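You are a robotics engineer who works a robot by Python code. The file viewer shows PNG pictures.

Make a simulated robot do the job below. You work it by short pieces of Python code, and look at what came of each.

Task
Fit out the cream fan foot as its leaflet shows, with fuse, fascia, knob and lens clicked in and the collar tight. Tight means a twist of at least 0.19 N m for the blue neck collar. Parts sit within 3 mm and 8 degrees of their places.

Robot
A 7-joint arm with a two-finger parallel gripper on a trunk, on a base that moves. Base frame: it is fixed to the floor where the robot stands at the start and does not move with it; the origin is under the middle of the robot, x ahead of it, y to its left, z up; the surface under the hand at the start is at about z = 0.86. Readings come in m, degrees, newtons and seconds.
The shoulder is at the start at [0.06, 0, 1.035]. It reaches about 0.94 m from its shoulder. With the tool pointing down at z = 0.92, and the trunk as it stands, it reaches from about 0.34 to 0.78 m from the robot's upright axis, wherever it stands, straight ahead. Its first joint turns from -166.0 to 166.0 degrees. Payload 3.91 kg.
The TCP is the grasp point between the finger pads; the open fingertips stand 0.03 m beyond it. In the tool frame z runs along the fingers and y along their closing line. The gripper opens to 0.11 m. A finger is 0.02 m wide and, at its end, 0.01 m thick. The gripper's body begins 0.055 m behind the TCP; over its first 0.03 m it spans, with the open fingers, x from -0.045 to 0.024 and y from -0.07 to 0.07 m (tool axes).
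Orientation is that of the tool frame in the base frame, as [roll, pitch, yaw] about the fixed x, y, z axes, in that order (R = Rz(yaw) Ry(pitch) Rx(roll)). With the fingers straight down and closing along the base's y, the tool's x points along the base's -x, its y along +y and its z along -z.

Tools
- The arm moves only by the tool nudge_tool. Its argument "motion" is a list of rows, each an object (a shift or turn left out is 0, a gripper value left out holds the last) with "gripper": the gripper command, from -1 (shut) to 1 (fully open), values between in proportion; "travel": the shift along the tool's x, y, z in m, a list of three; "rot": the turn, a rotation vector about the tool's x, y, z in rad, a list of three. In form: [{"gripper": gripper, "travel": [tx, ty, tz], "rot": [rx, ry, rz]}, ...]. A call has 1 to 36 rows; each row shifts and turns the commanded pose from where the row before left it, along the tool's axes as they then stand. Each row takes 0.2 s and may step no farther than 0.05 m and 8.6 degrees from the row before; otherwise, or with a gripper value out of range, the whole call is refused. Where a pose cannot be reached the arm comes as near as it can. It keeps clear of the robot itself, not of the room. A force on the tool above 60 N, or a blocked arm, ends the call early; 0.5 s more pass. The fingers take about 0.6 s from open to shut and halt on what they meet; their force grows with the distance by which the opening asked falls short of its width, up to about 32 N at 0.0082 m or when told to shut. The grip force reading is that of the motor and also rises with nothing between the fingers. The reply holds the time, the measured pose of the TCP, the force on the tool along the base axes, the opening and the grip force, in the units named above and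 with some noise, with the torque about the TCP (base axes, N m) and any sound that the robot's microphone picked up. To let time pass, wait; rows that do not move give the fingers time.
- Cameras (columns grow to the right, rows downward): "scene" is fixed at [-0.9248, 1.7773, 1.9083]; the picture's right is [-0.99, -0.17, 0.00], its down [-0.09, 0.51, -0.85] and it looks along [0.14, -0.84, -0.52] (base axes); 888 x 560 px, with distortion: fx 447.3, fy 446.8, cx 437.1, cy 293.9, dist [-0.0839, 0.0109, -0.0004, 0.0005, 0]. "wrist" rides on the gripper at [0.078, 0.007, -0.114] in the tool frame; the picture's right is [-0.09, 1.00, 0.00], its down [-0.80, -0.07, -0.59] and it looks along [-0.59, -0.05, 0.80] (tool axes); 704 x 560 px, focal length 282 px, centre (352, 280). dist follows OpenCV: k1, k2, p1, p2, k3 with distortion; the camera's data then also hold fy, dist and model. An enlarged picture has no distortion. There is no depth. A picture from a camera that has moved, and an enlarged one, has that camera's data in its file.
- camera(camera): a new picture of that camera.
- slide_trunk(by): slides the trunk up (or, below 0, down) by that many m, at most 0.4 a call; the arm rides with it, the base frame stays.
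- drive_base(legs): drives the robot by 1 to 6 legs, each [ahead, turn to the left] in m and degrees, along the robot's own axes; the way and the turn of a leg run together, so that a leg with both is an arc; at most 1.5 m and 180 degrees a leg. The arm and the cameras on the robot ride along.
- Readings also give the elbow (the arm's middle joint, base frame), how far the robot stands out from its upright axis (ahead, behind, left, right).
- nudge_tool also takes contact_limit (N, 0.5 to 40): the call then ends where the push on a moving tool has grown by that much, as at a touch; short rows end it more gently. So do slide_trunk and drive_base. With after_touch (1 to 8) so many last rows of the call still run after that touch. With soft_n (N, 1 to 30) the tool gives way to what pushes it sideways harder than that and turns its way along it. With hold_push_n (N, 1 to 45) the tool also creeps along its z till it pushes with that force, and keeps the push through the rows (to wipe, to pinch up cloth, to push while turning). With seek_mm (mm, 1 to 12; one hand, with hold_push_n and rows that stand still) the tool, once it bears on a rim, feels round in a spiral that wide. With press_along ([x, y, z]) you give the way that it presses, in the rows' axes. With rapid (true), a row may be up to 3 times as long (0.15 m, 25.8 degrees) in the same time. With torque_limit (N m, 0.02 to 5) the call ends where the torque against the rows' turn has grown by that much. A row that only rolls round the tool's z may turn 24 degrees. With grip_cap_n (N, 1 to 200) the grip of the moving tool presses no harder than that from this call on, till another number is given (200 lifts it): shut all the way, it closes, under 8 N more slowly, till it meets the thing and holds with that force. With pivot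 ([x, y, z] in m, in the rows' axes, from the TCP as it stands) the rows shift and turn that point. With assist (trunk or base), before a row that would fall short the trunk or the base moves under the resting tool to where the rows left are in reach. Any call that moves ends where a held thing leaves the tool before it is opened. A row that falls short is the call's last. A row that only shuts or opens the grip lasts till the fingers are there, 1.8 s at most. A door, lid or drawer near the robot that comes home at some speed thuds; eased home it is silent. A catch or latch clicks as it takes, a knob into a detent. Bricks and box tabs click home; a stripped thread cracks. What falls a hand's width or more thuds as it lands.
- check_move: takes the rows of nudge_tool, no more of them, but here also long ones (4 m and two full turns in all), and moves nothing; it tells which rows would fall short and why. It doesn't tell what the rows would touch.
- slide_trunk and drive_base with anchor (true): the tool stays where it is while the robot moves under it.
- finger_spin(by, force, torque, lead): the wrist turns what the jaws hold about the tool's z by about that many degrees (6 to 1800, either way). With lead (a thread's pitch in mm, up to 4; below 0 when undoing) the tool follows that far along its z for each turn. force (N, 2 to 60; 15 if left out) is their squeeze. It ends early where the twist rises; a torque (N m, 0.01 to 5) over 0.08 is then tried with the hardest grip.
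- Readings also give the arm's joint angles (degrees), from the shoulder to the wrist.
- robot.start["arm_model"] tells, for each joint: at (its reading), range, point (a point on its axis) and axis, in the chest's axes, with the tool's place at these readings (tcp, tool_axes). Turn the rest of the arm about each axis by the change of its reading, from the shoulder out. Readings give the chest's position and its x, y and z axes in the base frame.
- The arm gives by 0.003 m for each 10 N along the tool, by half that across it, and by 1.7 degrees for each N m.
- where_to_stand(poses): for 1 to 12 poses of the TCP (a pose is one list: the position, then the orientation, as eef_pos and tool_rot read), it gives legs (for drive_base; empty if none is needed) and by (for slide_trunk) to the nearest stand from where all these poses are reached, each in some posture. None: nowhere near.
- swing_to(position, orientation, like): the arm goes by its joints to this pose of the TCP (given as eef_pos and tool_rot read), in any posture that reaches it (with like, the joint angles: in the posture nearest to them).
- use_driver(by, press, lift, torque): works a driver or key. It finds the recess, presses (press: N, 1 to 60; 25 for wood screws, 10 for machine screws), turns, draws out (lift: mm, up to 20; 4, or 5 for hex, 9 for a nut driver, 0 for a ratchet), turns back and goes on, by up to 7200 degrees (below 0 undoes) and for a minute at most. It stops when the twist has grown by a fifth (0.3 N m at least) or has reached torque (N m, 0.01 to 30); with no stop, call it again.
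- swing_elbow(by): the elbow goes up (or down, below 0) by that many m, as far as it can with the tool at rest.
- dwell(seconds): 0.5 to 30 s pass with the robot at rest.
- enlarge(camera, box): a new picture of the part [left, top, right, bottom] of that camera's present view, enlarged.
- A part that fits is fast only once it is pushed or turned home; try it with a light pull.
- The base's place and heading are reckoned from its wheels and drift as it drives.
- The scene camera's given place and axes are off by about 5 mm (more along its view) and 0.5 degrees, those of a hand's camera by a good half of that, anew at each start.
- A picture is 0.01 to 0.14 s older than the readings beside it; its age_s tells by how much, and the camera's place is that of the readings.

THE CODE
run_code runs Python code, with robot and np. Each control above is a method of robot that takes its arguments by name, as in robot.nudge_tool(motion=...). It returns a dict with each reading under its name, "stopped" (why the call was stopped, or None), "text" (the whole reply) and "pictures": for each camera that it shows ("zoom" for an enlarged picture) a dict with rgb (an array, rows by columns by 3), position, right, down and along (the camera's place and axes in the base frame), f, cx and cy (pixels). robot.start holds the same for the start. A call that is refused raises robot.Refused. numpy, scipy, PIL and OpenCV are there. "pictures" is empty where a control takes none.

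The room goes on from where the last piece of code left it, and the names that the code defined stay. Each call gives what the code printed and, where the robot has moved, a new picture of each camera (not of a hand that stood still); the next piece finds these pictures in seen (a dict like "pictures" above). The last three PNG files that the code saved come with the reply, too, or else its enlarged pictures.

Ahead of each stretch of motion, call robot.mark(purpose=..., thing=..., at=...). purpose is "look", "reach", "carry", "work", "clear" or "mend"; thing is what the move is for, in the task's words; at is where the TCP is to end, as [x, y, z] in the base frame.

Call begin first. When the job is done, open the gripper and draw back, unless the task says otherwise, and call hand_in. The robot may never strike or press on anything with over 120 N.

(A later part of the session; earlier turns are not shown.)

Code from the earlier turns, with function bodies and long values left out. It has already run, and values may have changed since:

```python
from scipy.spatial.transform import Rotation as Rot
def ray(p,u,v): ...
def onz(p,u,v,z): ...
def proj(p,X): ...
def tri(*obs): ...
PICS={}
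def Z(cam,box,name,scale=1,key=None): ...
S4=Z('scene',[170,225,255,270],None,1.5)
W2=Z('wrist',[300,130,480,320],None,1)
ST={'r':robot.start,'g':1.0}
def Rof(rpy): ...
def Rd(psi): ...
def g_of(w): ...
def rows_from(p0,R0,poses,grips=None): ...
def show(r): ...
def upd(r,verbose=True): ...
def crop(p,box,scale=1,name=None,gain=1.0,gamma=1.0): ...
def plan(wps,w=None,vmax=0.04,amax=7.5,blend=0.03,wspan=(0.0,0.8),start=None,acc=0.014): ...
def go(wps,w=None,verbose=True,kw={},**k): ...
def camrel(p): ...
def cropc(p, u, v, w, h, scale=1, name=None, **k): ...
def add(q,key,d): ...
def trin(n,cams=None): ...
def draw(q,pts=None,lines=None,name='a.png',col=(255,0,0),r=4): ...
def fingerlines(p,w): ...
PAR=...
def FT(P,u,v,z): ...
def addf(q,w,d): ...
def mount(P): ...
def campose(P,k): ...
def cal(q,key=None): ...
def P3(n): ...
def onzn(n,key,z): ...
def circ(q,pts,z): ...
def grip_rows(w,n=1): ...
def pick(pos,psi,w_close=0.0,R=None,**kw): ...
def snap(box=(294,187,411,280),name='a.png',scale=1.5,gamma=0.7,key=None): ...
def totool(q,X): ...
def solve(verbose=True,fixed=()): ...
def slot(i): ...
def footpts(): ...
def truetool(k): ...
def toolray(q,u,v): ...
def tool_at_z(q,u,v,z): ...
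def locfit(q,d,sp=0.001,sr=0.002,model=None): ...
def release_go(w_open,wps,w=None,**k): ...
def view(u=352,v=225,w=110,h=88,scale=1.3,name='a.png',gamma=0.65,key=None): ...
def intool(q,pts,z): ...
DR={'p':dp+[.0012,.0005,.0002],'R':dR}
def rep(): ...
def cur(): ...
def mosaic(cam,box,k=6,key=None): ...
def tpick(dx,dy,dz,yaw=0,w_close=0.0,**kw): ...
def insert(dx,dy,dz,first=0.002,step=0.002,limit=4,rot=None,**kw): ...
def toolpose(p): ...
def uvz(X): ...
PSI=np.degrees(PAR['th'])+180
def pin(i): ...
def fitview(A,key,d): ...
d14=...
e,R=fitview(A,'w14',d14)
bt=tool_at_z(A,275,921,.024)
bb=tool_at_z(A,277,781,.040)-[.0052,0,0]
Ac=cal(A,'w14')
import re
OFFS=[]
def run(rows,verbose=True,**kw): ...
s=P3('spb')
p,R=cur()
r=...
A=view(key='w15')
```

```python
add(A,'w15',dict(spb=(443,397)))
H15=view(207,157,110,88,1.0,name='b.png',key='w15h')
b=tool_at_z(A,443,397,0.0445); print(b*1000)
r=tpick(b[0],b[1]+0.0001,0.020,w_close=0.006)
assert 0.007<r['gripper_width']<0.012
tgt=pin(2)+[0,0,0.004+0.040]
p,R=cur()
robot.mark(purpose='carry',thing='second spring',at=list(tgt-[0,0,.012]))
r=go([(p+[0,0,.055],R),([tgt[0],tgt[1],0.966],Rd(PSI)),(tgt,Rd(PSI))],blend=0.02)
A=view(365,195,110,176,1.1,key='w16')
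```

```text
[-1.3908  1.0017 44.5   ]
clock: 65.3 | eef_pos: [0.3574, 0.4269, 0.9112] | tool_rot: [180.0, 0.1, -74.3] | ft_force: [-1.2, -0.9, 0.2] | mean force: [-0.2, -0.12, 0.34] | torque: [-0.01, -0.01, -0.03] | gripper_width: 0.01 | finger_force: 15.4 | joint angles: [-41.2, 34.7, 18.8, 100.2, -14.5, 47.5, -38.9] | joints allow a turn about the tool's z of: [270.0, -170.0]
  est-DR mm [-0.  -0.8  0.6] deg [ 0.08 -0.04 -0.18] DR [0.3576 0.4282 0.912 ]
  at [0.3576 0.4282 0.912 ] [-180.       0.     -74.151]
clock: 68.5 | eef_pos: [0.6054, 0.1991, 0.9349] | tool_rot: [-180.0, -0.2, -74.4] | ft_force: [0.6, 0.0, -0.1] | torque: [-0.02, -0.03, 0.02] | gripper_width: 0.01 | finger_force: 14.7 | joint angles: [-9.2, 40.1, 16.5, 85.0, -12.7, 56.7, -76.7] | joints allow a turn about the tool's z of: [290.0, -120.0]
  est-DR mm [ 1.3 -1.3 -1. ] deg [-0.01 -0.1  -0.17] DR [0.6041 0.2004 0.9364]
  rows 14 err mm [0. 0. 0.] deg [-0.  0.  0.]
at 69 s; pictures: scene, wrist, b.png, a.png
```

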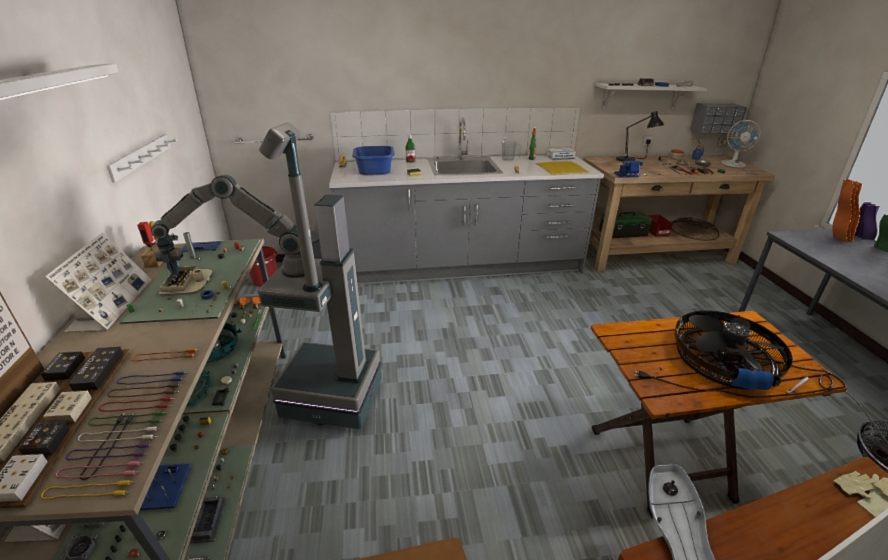

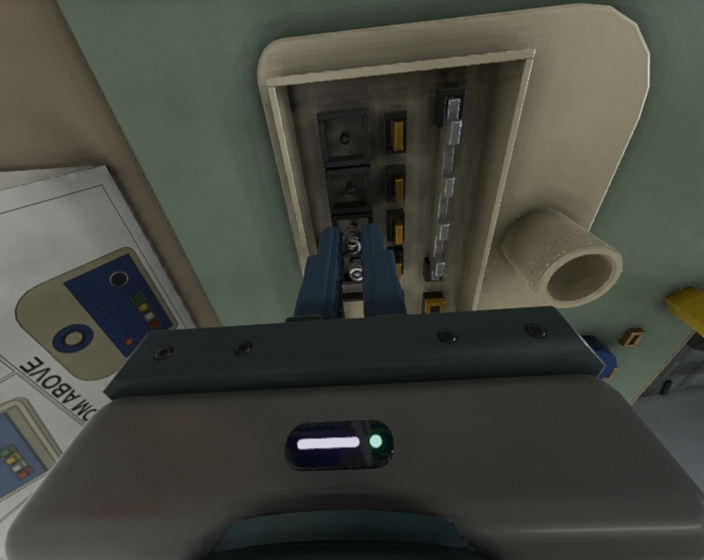

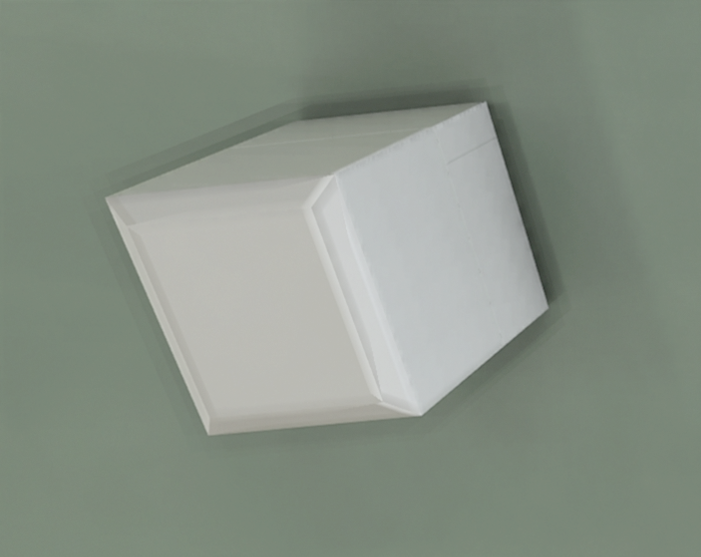

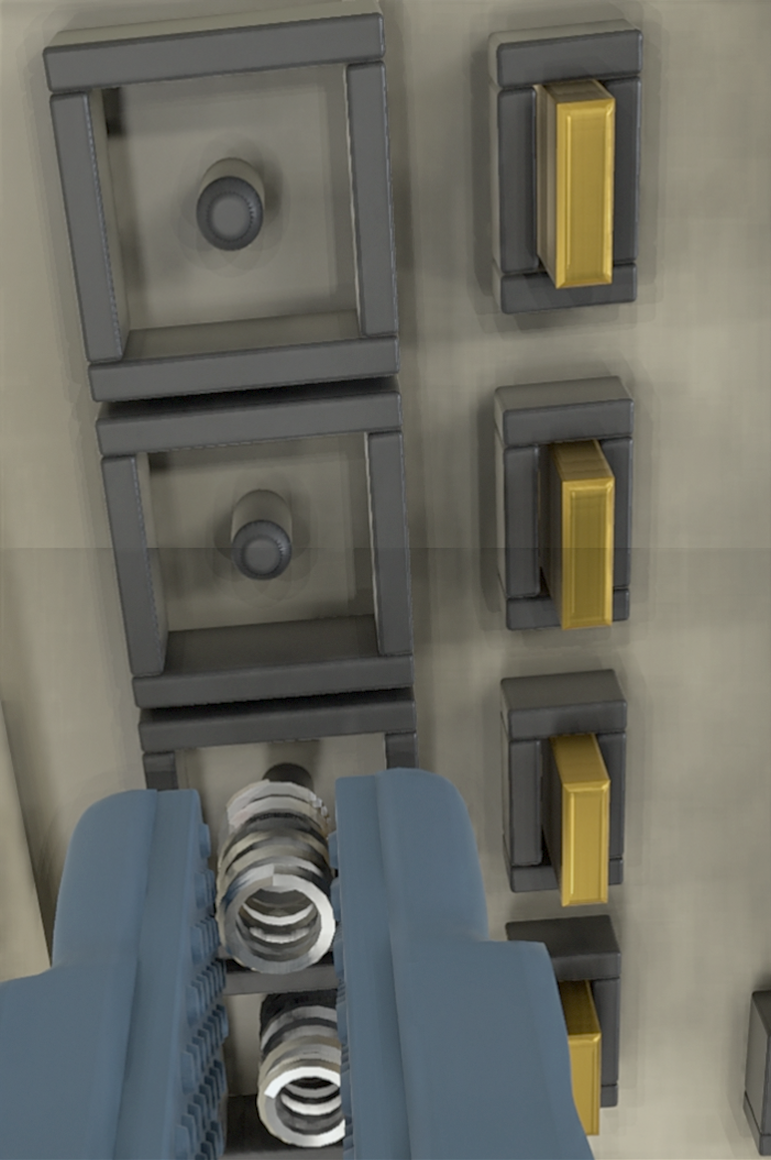

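```python
add(H15,'w15h',dict(whbA=(486,101),whbB=(549,307),whtA=(106,198),whtB=(208,435)))
d16=dict(pin0=(229,214),pin1=(261,552),k0FL=(43,50),k0BL=(383,13),k0FR=(92,403),k0BR=(398,376),k1FL=(96,422),k1BL=(400,391),k1FR=(135,708),k1BR=(413,686),k2FL=(139,722),k2BL=(415,701),s0FL=(496,44),s0BL=(642,30),s0FR=(503,314),s0BR=(636,301),s1FL=(503,411),s1BL=(633,400),s1FR=(508,630),s2FL=(507,710),s2BL=(627,701),s2FR=(512,892))
e,R=locfit(A,d16,np.array([0.002,0.002,0.0005]),0.002); print(e,cur()[0])
s=R.inv().apply(pin(2)-e); bt=tool_at_z(A,276,918,.0245); bb=tool_at_z(A,278,780,.0405)-[.0052,0,0]; print('pin',s*1000,'top',bt*1000,'bottom',bb*1000)
dx,dy=s[0]-bb[0],s[1]-(bb[1]+bt[1])/2; print(dx,dy)
DR['p'][:2]=e[:2]
assert abs(dx)<.003 and abs(dy)<.002
r=insert(dx,dy,0.0118,first=0.001,limit=4)
assert r['went'][2]>0.009
s=P3('spa'); p,R=cur()
robot.mark(purpose='reach',thing='third spring',at=[s[0],s[1],0.911])
r=release_go(0.016,[(p+[0,0,.05],R),([s[0],s[1],0.972],Rd(320)),([s[0],s[1],0.932],Rd(320))],w=0.019,wspan=(0.3,0.7),blend=0.025)
A=view(330,225,160,110,1.0,key='w17')
```

```text
locfit shift [ 1.2 -1.3 -0.2 -0.   0.1  0.7] res [0.2 0.2 0.2 1.2 1.5 2.1 0.3 1.5 0.7 1.2 1.5 0.7 1.2 0.5 1.1 0.8 0.6 0.3 0.7 0.9 0.3 0.5]
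[0.6053 0.1991 0.9361] [0.6041 0.2004 0.9364]
pin [-1.5856  0.8138 43.7723] top [ 0.1881 -0.06   24.5   ] bottom [-0.1672  0.5359 40.5   ]
-0.0014184233467554128 0.0005758380037048237
clock: 70.2 | eef_pos: [0.604, 0.2005, 0.9231] | tool_rot: [180.0, 0.0, -74.4] | ft_force: [-0.3, -0.2, -0.3] | torque: [0.0, 0.01, 0.0] | gripper_width: 0.01 | finger_force: 15.4 | joint angles: [-10.5, 40.8, 14.7, 85.7, -11.7, 55.1, -77.1] | joints allow a turn about the tool's z of: [290.0, -120.0]
  est-DR mm [-0.1  0.5 -0.5] deg [ 0.16 -0.07 -0.29] DR [0.6044 0.2003 0.9246]
  went (tool, mm) [-2.3  0.2 10.7]
clock: 73.6 | eef_pos: [0.3003, 0.227, 0.9309] | tool_rot: [179.9, -0.1, -40.1] | ft_force: [-0.3, -0.3, -0.4] | torque: [0.0, 0.01, 0.03] | gripper_width: 0.0189 | finger_force: 0.0 | joint angles: [-14.8, 11.1, 30.7, 135.7, -10.0, 35.3, -86.6] | joints allow a turn about the tool's z of: [270.0, -140.0]
  est-DR mm [-2.3  0.5  0.1] deg [-0.13 -0.01 -0.12] DR [0.3027 0.227  0.932 ]
  err mm [0. 0. 0.]
at 74 s; pictures: scene, wrist, a.png
```

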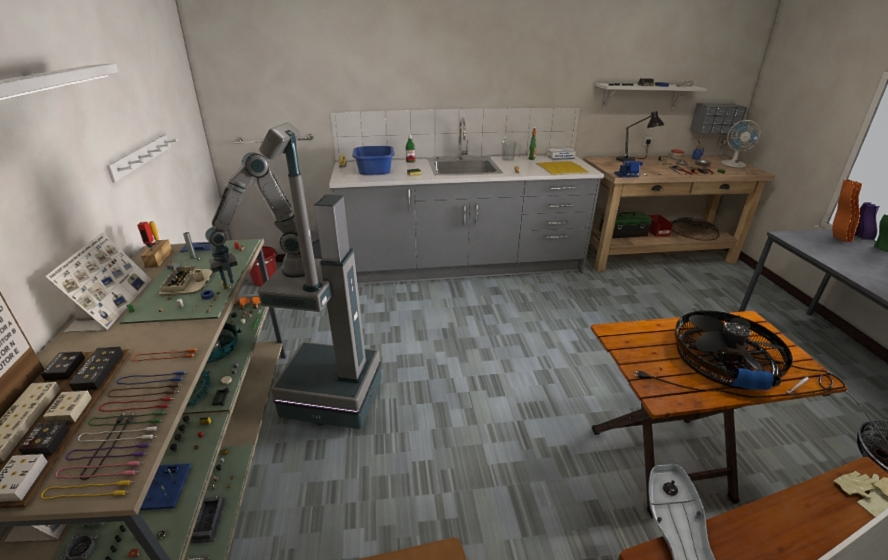

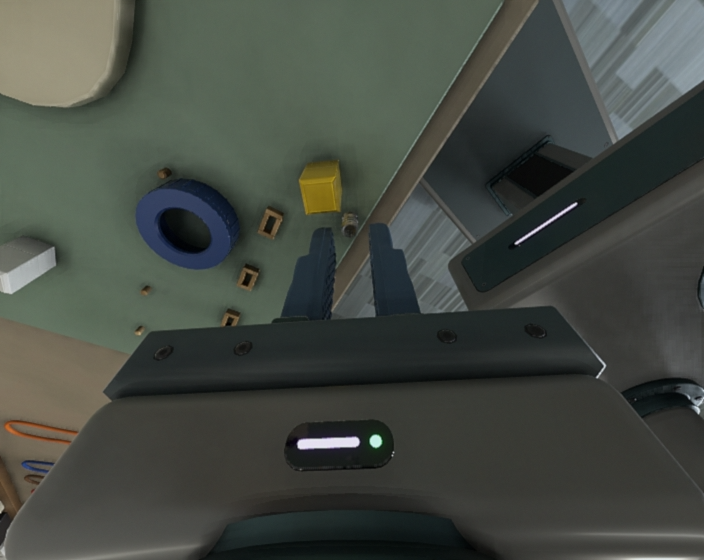

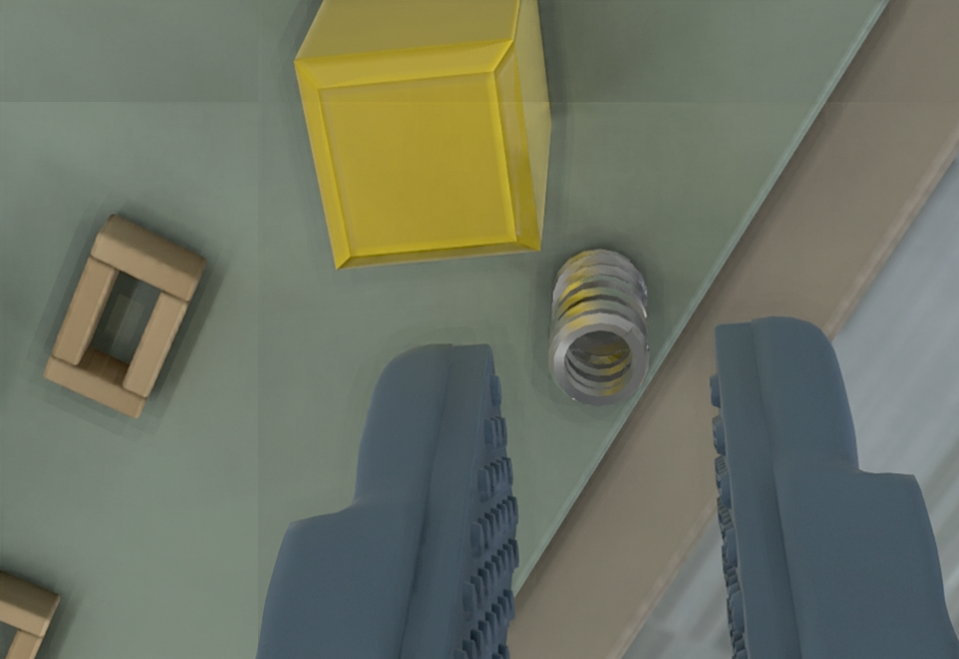

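```python
Y17=A
b=tool_at_z(A,599,360,0.0445); print(b*1000,[tool_at_z(A,u,v,0.0285)*1000 for u,v in [(295,61),(513,40),(541,250),(337,269)]])
r=tpick(b[0],b[1]+0.0001,0.020,w_close=0.006)
assert 0.007<r['gripper_width']<0.012
tgt=pin(1)+[0,0,0.004+0.040]
p,R=cur()
robot.mark(purpose='carry',thing='third spring',at=list(tgt-[0,0,.012]))
r=go([(p+[0,0,.072],R),([tgt[0],tgt[1],0.984],Rd(PSI)),(tgt,Rd(PSI))],blend=0.025)
A=view(365,195,110,176,1.1,key='w18')
```

```text
[ 0.0876 -1.2898 44.5   ] [array([ 36.7559, -22.6527,  28.5   ]), array([36.8696, -4.7789, 28.5   ]), array([18.894 , -4.5284, 28.5   ]), array([ 18.7079, -22.5399,  28.5   ])]
clock: 75.1 | eef_pos: [0.3023, 0.2282, 0.9115] | tool_rot: [179.9, -0.1, -40.1] | ft_force: [0.3, 0.7, 0.9] | mean force: [-0.05, 0.25, 0.18] | torque: [-0.02, -0.02, 0.02] | gripper_width: 0.0098 | finger_force: 13.1 | joint angles: [-16.6, 14.3, 29.3, 136.3, -13.5, 31.9, -83.2] | joints allow a turn about the tool's z of: [330.0, -140.0]
  est-DR mm [-0.9  1.   0.7] deg [-0.09  0.04 -0.17] DR [0.3035 0.2278 0.912 ]
  at [0.3035 0.2278 0.912 ] [-180.    0.  -40.]
clock: 78.4 | eef_pos: [0.6111, 0.1768, 0.934] | tool_rot: [-180.0, 0.2, -74.2] | ft_force: [0.6, -0.6, -0.6] | torque: [-0.04, -0.05, -0.01] | gripper_width: 0.0098 | finger_force: 13.5 | joint angles: [-6.9, 40.0, 16.4, 85.3, -12.3, 56.4, -79.3] | joints allow a turn about the tool's z of: [300.0, -120.0]
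  est-DR mm [ 0.9  1.3 -1.8] deg [ 0.3  -0.05 -0.18] DR [0.6112 0.1755 0.9364]
  rows 14 err mm [0. 0. 0.] deg [0. 0. 0.]
at 78 s; pictures: scene, wrist, a.png
```

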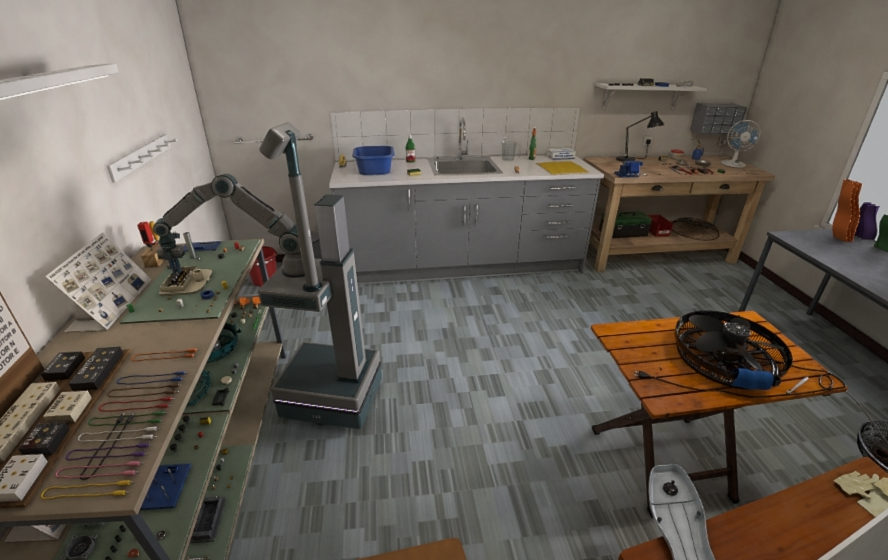

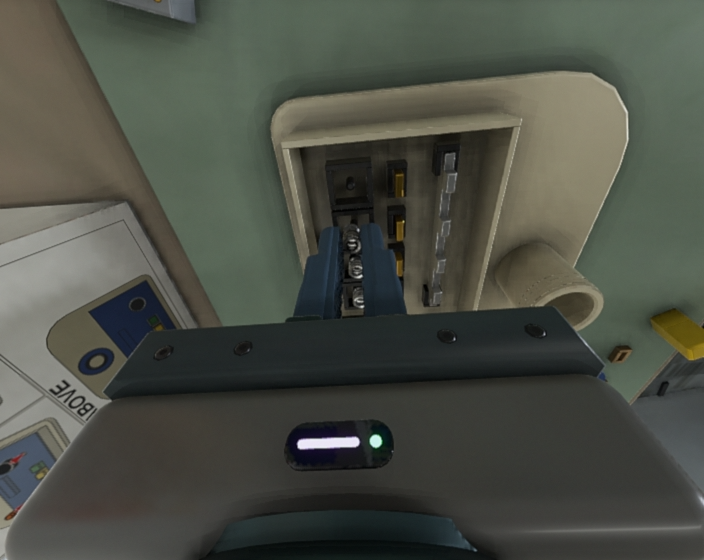

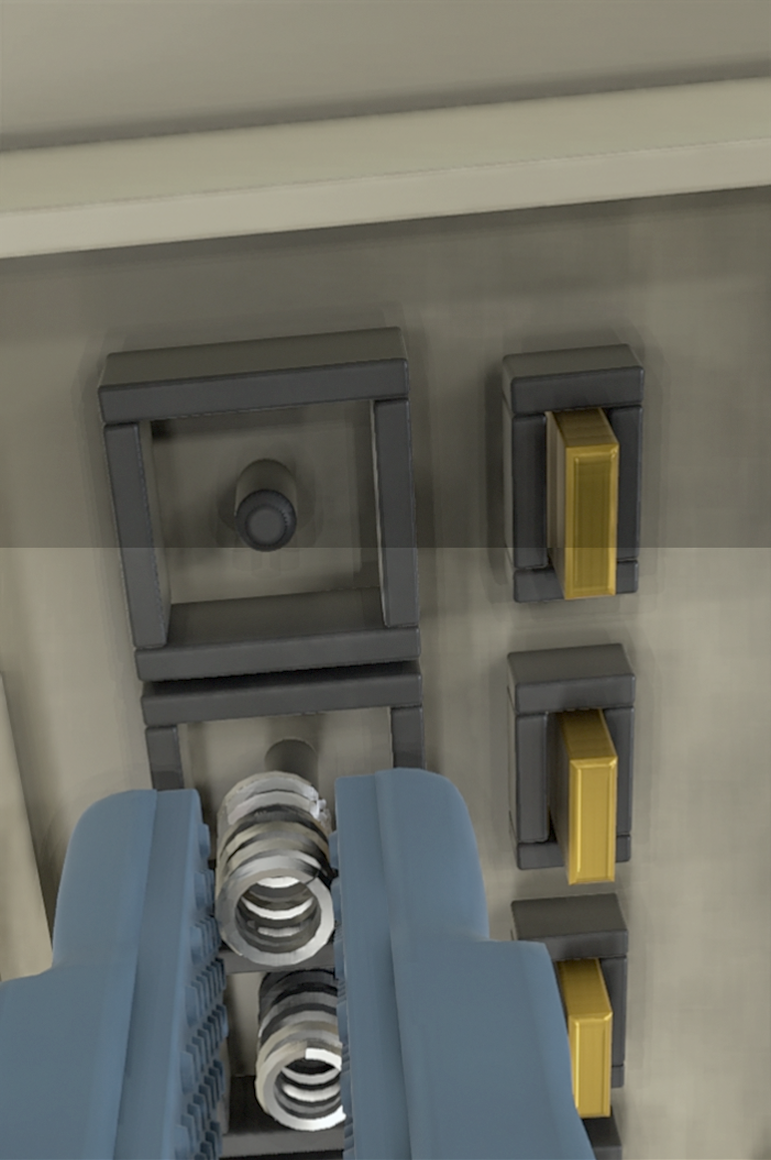

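```python
d18=dict(pin0=(266,523),k0FL=(98,388),k0BL=(408,360),k0FR=(138,682),k0BR=(420,659),k1FL=(142,696),k1BL=(422,674),s0FL=(510,379),s0BL=(643,367),s0FR=(516,602),s0BR=(638,591),s1FL=(514,683),s1BL=(634,674),s1FR=(519,868))
e,R=locfit(A,d18,np.array([0.002,0.002,0.0004]),0.002); print(e,cur()[0])
s=R.inv().apply(pin(1)-e); bt=tool_at_z(A,275,911,.0245); bb=tool_at_z(A,275,771,.0405)-[.0052,0,0]; print('pin',s*1000,'top',bt*1000,'bottom',bb*1000)
dx,dy=s[0]-bb[0],s[1]-(bb[1]+bt[1])/2; print(dx,dy)
assert abs(dx)<.002 and abs(dy)<.002
r=insert(dx,dy,0.0115,first=0.001,limit=4)
add(S4,'s0',dict(spd=(456,571)))
add(W2,'w0',dict(spd=(551,400)))
S4c=cal(S4) if False else None
def scal(q):
    o,R=campose(PAR,'s0');M=R.as_matrix();q=dict(q);q.update(position=o,right=M[:,0],down=M[:,1],along=M[:,2]);return q
S4c=scal(S4)
print('spd',onz(S4c,456,571,.8875))
tb=onz(S4c,374,566,.8715);print('tube base',tb)
for z in [.98,.99,1.0]: print(onz(S4c,258,207,z))
W2c=dict(W2);o,R=campose(PAR,'w0');M=R.as_matrix();W2c.update(position=o,right=M[:,0],down=M[:,1],along=M[:,2])
print(circ(W2c,[(470,470),(474,452),(492,442),(510,448),(517,458)],.8715))
print('spd w',onz(W2c,551,400,.8875))
```

```text
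locfit shift [ 1.2  1.3 -0.3  0.1 -0.   0.3] res [0.4 0.7 0.7 1.4 1.6 0.9 0.7 0.8 0.3 0.9 0.6 1.  0.5 0.5]
[0.6123 0.1768 0.9361] [0.6112 0.1755 0.9364]
pin [ 0.905   1.4665 43.7145] top [ 0.856  -0.0846 24.5   ] bottom [ 0.7163  0.3471 40.5   ]
0.00018867930505188932 0.0013352380352917345
clock: 80.6 | eef_pos: [0.6097, 0.1768, 0.9243] | tool_rot: [-179.5, 0.2, -74.3] | ft_force: [3.4, 1.9, -0.9] | torque: [0.01, -0.09, 0.02] | gripper_width: 0.0098 | finger_force: 13.8 | joint angles: [-6.8, 40.1, 16.2, 86.9, -12.6, 54.3, -79.0] | joints allow a turn about the tool's z of: [300.0, -120.0] | stopped in row 7: the force on the tool changed by as much as was asked; the commanded pose now lies on the row's line, as far along as the tool got
  DR z from reading
  est-DR mm [-0.4  1.8  0. ] deg [ 0.36 -0.51 -0.13] DR [0.6099 0.175  0.9257]
  went (tool, mm) [-1.   3.6  8. ]
spd [ 0.6373 -0.0208  0.8875]
tube base [ 0.6929 -0.0478  0.8715]
[ 0.7441 -0.1062  0.98  ]
[ 0.7261 -0.0859  0.99  ]
[ 0.7081 -0.0656  1.    ]
(array([ 0.6888, -0.0446]), np.float64(0.014284251525661595), array([-0.06, -0.1 ,  0.52, -0.89,  0.48]))
spd w [ 0.6353 -0.0211  0.8875]
at 81 s; pictures: scene, wrist
```

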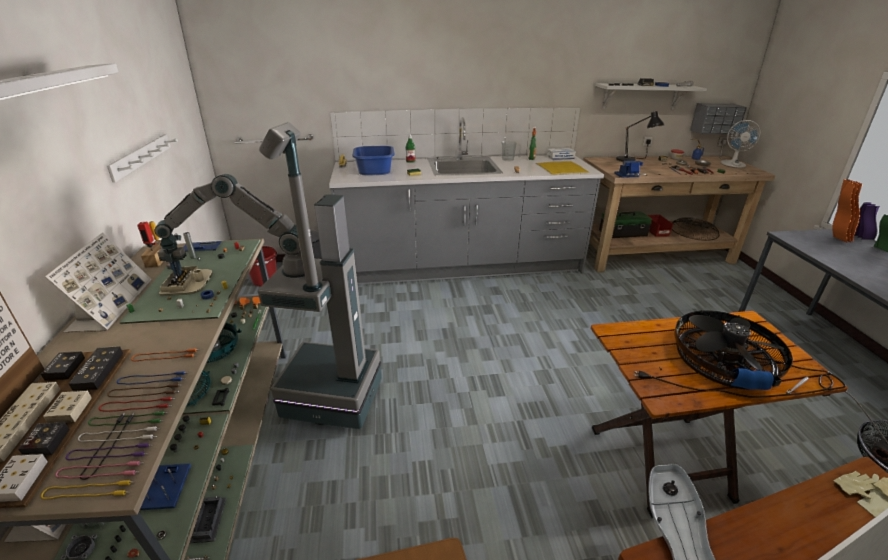

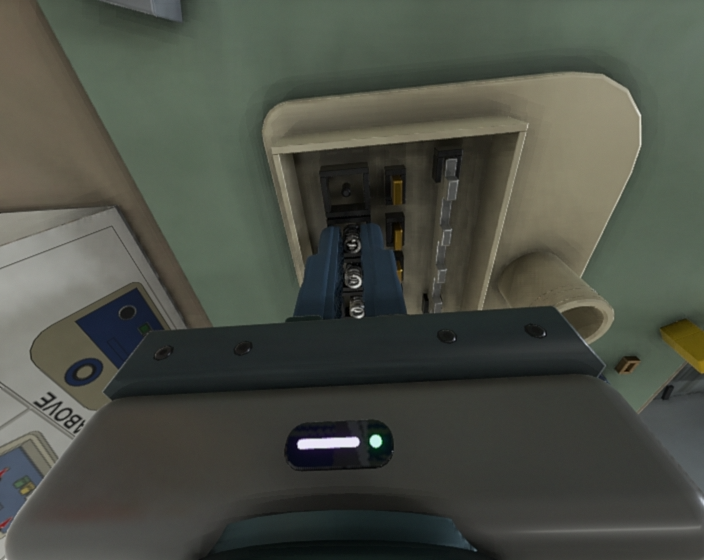

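```python
A=view(365,215,110,176,1.1,key='w19')
```

```text
at 81 s; pictures: a.png
```

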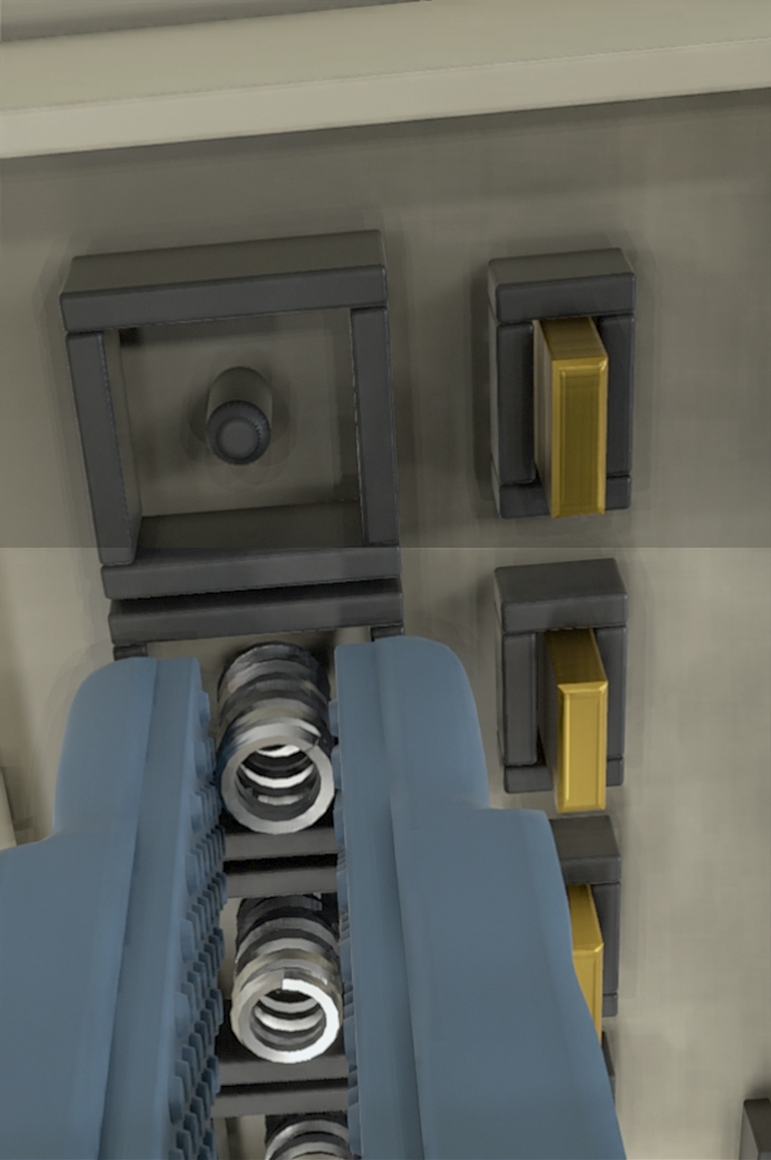

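```python
d19=dict(pin0=(238,435),k0FL=(60,294),k0BL=(385,264),k0FR=(106,601),k0BR=(400,577),k1FL=(109,615),k1BL=(403,593),s0FL=(496,286),s0BL=(635,274),s0FR=(502,517),s0BR=(631,507),s1FL=(501,602),s1BL=(626,593),s1FR=(507,793),s1BR=(623,785))
e,R=locfit(A,d19,np.array([0.002,0.002,0.0006]),0.004); print(e,cur()[0],R.as_euler('xyz',degrees=True))
s=R.inv().apply(pin(1)-e); bt=tool_at_z(A,276,779,.0245); bb=tool_at_z(A,275,643,.0405)-[.0052,0,0]; print('pin',s*1000,'top',bt*1000,'bottom',bb*1000)
for z in [1.005,1.01,1.015]: print(onz(S4c,258,207,z))
SZ=scal(Z('scene',[140,205,215,295],None,1.3))
p,R=cur()
def toolbox(x0,x1,y0,y1,z0,z1,p=p,R=R):
    c=np.array([[x0,y0,z0],[x1,y0,z0],[x1,y1,z0],[x0,y1,z0],[x0,y0,z0],[x0,y0,z1],[x1,y0,z1],[x1,y1,z1],[x0,y1,z1],[x0,y0,z1]]); return p+R.apply(c)
draw(SZ,pts=[p+R.apply(mount(PAR)[0])],lines=[toolbox(-.045,.024,-.07,.07,-.085,-.055)],name='a.png');
```

```text
locfit shift [ 0.2  1.3 -0.   1.1  1.9 -0.9] res [0.1 0.9 1.2 1.3 1.3 1.3 0.7 0.5 0.6 0.6 0.8 0.9 0.8 0.8 0.6]
[0.6102 0.1763 0.9256] [0.6099 0.175  0.9257] [-179.9384   -0.1101  -74.0989]
pin [ 0.9695 -0.7275 33.2796] top [ 0.8411 -0.0026 24.5   ] bottom [ 0.3269  0.3127 40.5   ]
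[ 0.6991 -0.0554  1.005 ]
[ 0.6901 -0.0453  1.01  ]
[ 0.6811 -0.0351  1.015 ]
at 81 s; pictures: a.png
```

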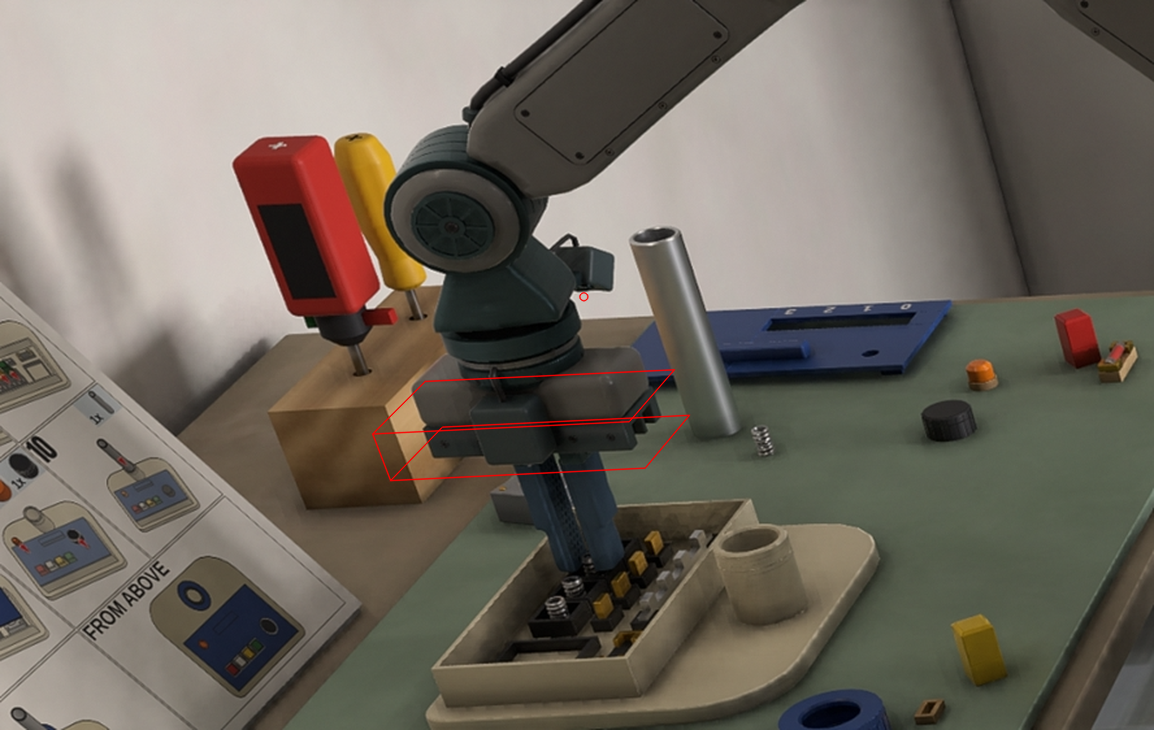

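```python
DR['p'][:2]=[0.6097,0.1760]
def tail(rows,d=0.006):
    return rows+[{'travel':[0,0,d*f]} for f in (0.45,0.35,0.2)]
def hover(wps,w=None,open_first=None,d=0.006,kw={},**k):
    """path whose last d metres go slowly down the tool's axis"""
    q,Q=wps[-1]; wps=wps[:-1]+[(np.array(q)-Q.apply([0,0,d]),Q)]
    g=ST['g']; pre=[]
    if open_first is not None: ST['g']=g_of(open_first); pre=[{'gripper':g_of(open_first)}]
    rows,poses=plan(wps,w,**k); ST['g']=g
    rows=pre+tail(rows,d); assert len(rows)<=36,len(rows)
    return run(rows,**kw)
s=np.array([0.6363,-0.021,0.8875]); p,R=cur()
robot.mark(purpose='reach',thing='fourth spring',at=[s[0],s[1],0.912])
r=hover([(p+[0,0,.055],R),([s[0]-.003,s[1],0.982],Rd(305)),([s[0],s[1],0.932],Rd(305))],open_first=0.016,w=0.02,wspan=(0.3,0.7),blend=0.02)
A=view(key='w20')
SZ=scal(Z('scene',[160,195,235,275],'b.png',1.3))
```

```text
clock: 83.9 | eef_pos: [0.637, -0.0232, 0.9312] | tool_rot: [-179.8, 0.1, -55.4] | ft_force: [0.2, -0.2, 1.4] | torque: [-0.02, 0.0, 0.01] | gripper_width: 0.0208 | finger_force: 0.0 | joint angles: [15.2, 40.3, 19.5, 86.3, -14.9, 55.9, -116.2] | joints allow a turn about the tool's z of: [340.0, -80.0]
  est-DR mm [ 0.5 -0.8  0. ] deg [ 0.27 -0.1  -0.42] DR [ 0.6363 -0.021   0.932 ]
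at 84 s; pictures: scene, wrist, a.png, b.png
```

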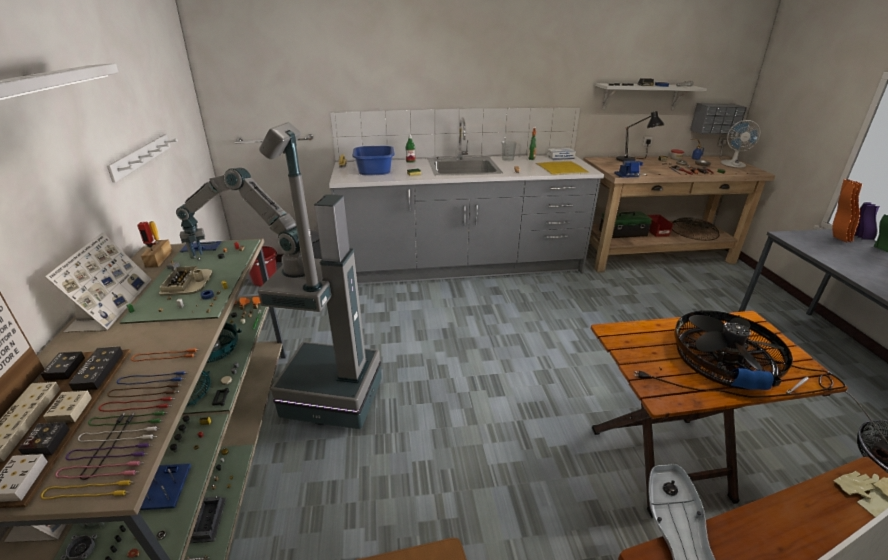

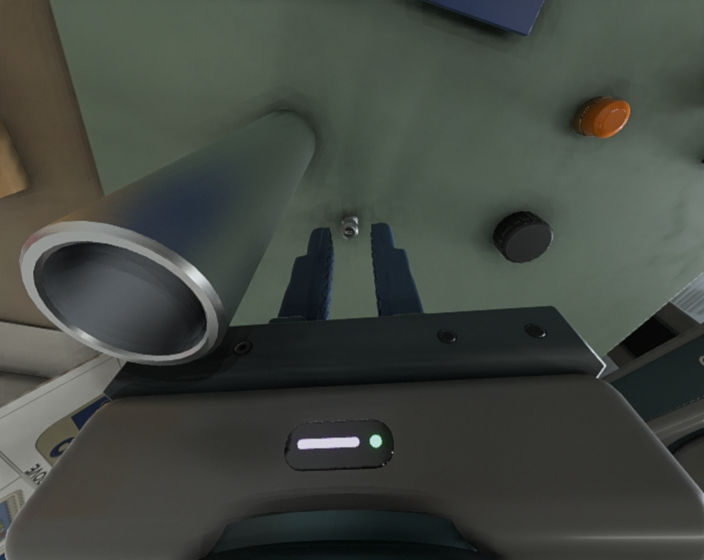

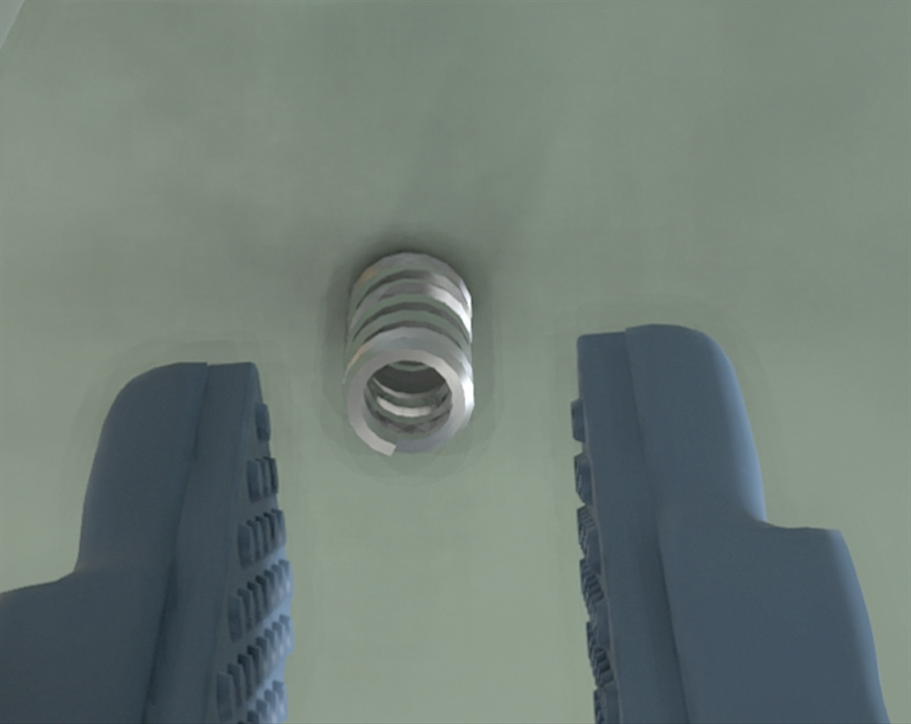

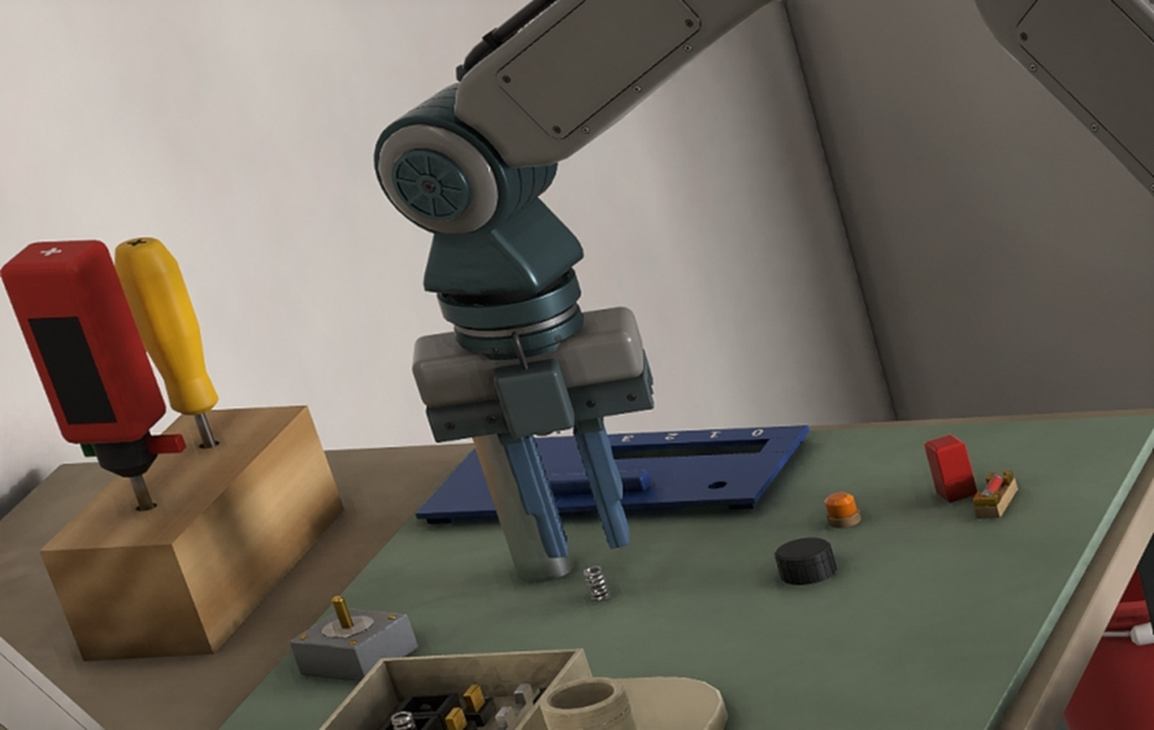

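```python
N20=dict(seen['wrist']); N20.update(cam='wrist',DR=cur(),eef=None); PICS['w20n']=N20
K20=view(560,175,150,180,1.0,name='b.png',key='w20k')
Nc=cal(N20)
pts=[(20,265),(50,228),(90,223),(150,238),(200,278),(227,330),(200,358),(150,364),(80,340),(35,302)]
for z in [1.005,1.008,1.011]:
    c,rr,res=circ(Nc,pts,z); print(z,c,rr,res,'tool',totool(N20,[c[0],c[1],z])*1000)
print('base',circ(Nc,[(268,115),(285,110),(303,117),(314,135),(315,148)],.8715))
print(tool_at_z(A,408,399,0.0445)*1000)
```

```text
1.005 [ 0.6925 -0.0379] 0.016647366003143052 [-0.08 -0.13  0.08  0.4  -0.54  0.33 -0.24  0.09  0.07 -0.  ] tool [ 46.0372 -36.33   -73.    ]
1.008 [ 0.6911 -0.0418] 0.015346669541030583 [-0.07 -0.12  0.07  0.37 -0.49  0.3  -0.22  0.08  0.06 -0.  ] tool [ 48.4519 -32.9637 -76.    ]
1.011 [ 0.6897 -0.0457] 0.014045973078939723 [-0.06 -0.11  0.07  0.33 -0.45  0.28 -0.2   0.08  0.06 -0.  ] tool [ 50.8666 -29.5975 -79.    ]
base (array([ 0.6903, -0.0428]), np.float64(0.01542110781648827), array([ 0.08, -0.18,  0.14, -0.01, -0.03]))
[-1.3242 -1.7381 44.5   ]
at 84 s; pictures: b.png
```

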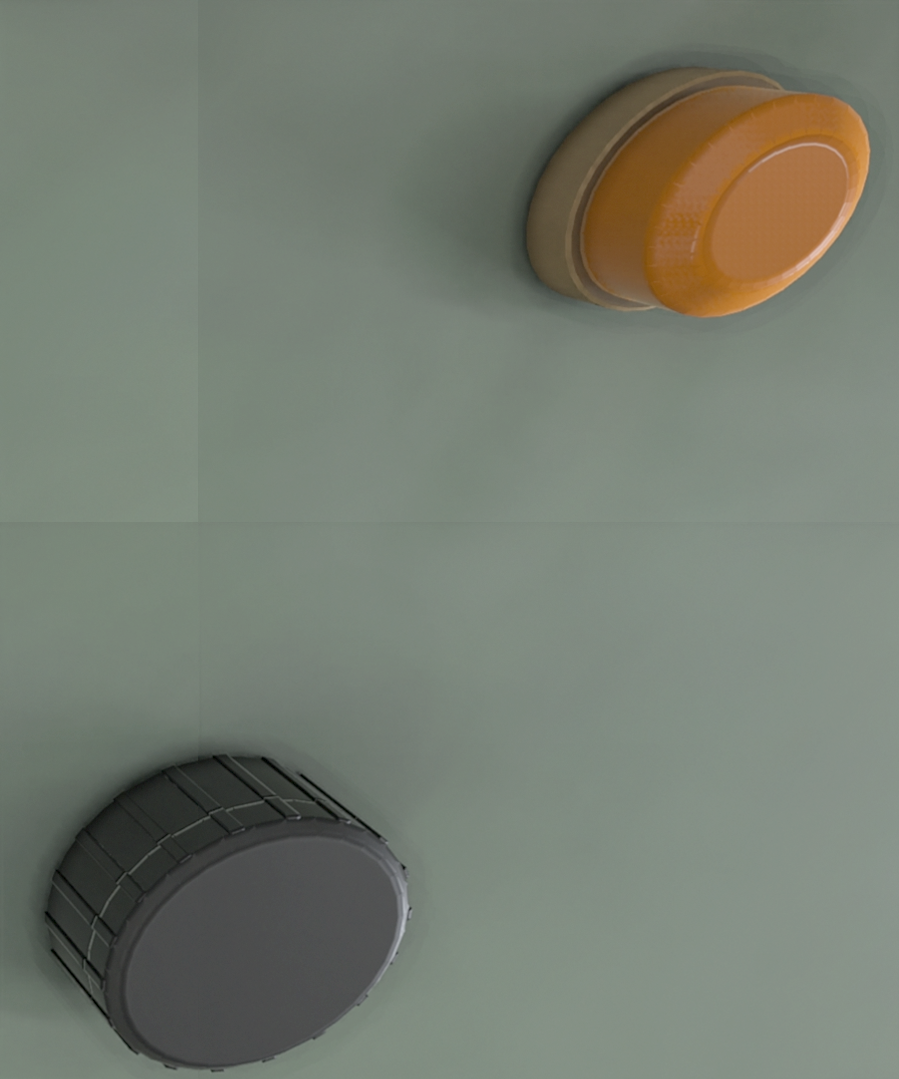

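```python
add(K20,'w20k',dict(lens=(780,212),knob=(261,951)))
add(A,'w20',dict(spd=(408,399)))
b=tool_at_z(A,408,399,0.0445)
r=run([{'travel':[b[0],b[1]+.0001,.005]}]+[{'travel':[0,0,.005]}]*2+[{'travel':[0,0,.003]},{'travel':[0,0,.002]}],contact_limit=4)
assert r['stopped'] is None
r=run([{'gripper':g_of(0.006)}])
assert 0.007<r['gripper_width']<0.012
tgt=pin(0)+[0,0,0.004+0.040]
p,R=cur()
robot.mark(purpose='carry',thing='fourth spring',at=list(tgt-[0,0,.012]))
r=hover([(p+[-.004,.003,.065],R),([tgt[0],tgt[1],0.976],Rd(PSI)),(tgt,Rd(PSI))],blend=0.02)
A=view(365,225,110,176,1.1,key='w21')
```

```text
clock: 85.4 | eef_pos: [0.6355, -0.021, 0.9107] | tool_rot: [-179.9, 0.0, -54.9] | ft_force: [-0.5, 0.8, -0.2] | torque: [0.02, -0.02, -0.03] | gripper_width: 0.0208 | finger_force: 0.0 | joint angles: [14.8, 41.8, 19.2, 87.2, -15.6, 53.6, -116.0] | joints allow a turn about the tool's z of: [340.0, -80.0]
  est-DR mm [-1.3 -1.3 -0.3] deg [ 0.22 -0.11  0.06] DR [ 0.6369 -0.019   0.912 ]
clock: 86.0 | eef_pos: [0.6355, -0.0209, 0.9106] | tool_rot: [-179.9, 0.0, -54.9] | ft_force: [0.3, -0.8, 0.6] | mean force: [-0.2, 0.02, -0.05] | torque: [0.01, 0.01, 0.01] | gripper_width: 0.0091 | finger_force: 12.6 | joint angles: [14.8, 41.8, 19.2, 87.2, -15.6, 53.6, -116.0] | joints allow a turn about the tool's z of: [340.0, -80.0]
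  est-DR mm [-1.3 -1.3 -0.4] deg [ 0.22 -0.1   0.06] DR [ 0.6369 -0.019   0.912 ]
clock: 88.8 | eef_pos: [0.6166, 0.149, 0.9356] | tool_rot: [-180.0, 0.4, -74.3] | ft_force: [0.1, 0.5, 0.0] | torque: [0.01, 0.02, 0.01] | gripper_width: 0.0092 | finger_force: 12.3 | joint angles: [-3.5, 39.7, 17.2, 86.0, -12.8, 56.3, -81.7] | joints allow a turn about the tool's z of: [300.0, -120.0]
  est-DR mm [-1.2 -1.  -0.8] deg [ 0.31  0.09 -0.09] DR [0.6182 0.1506 0.9364]
at 89 s; pictures: scene, wrist, a.png
```

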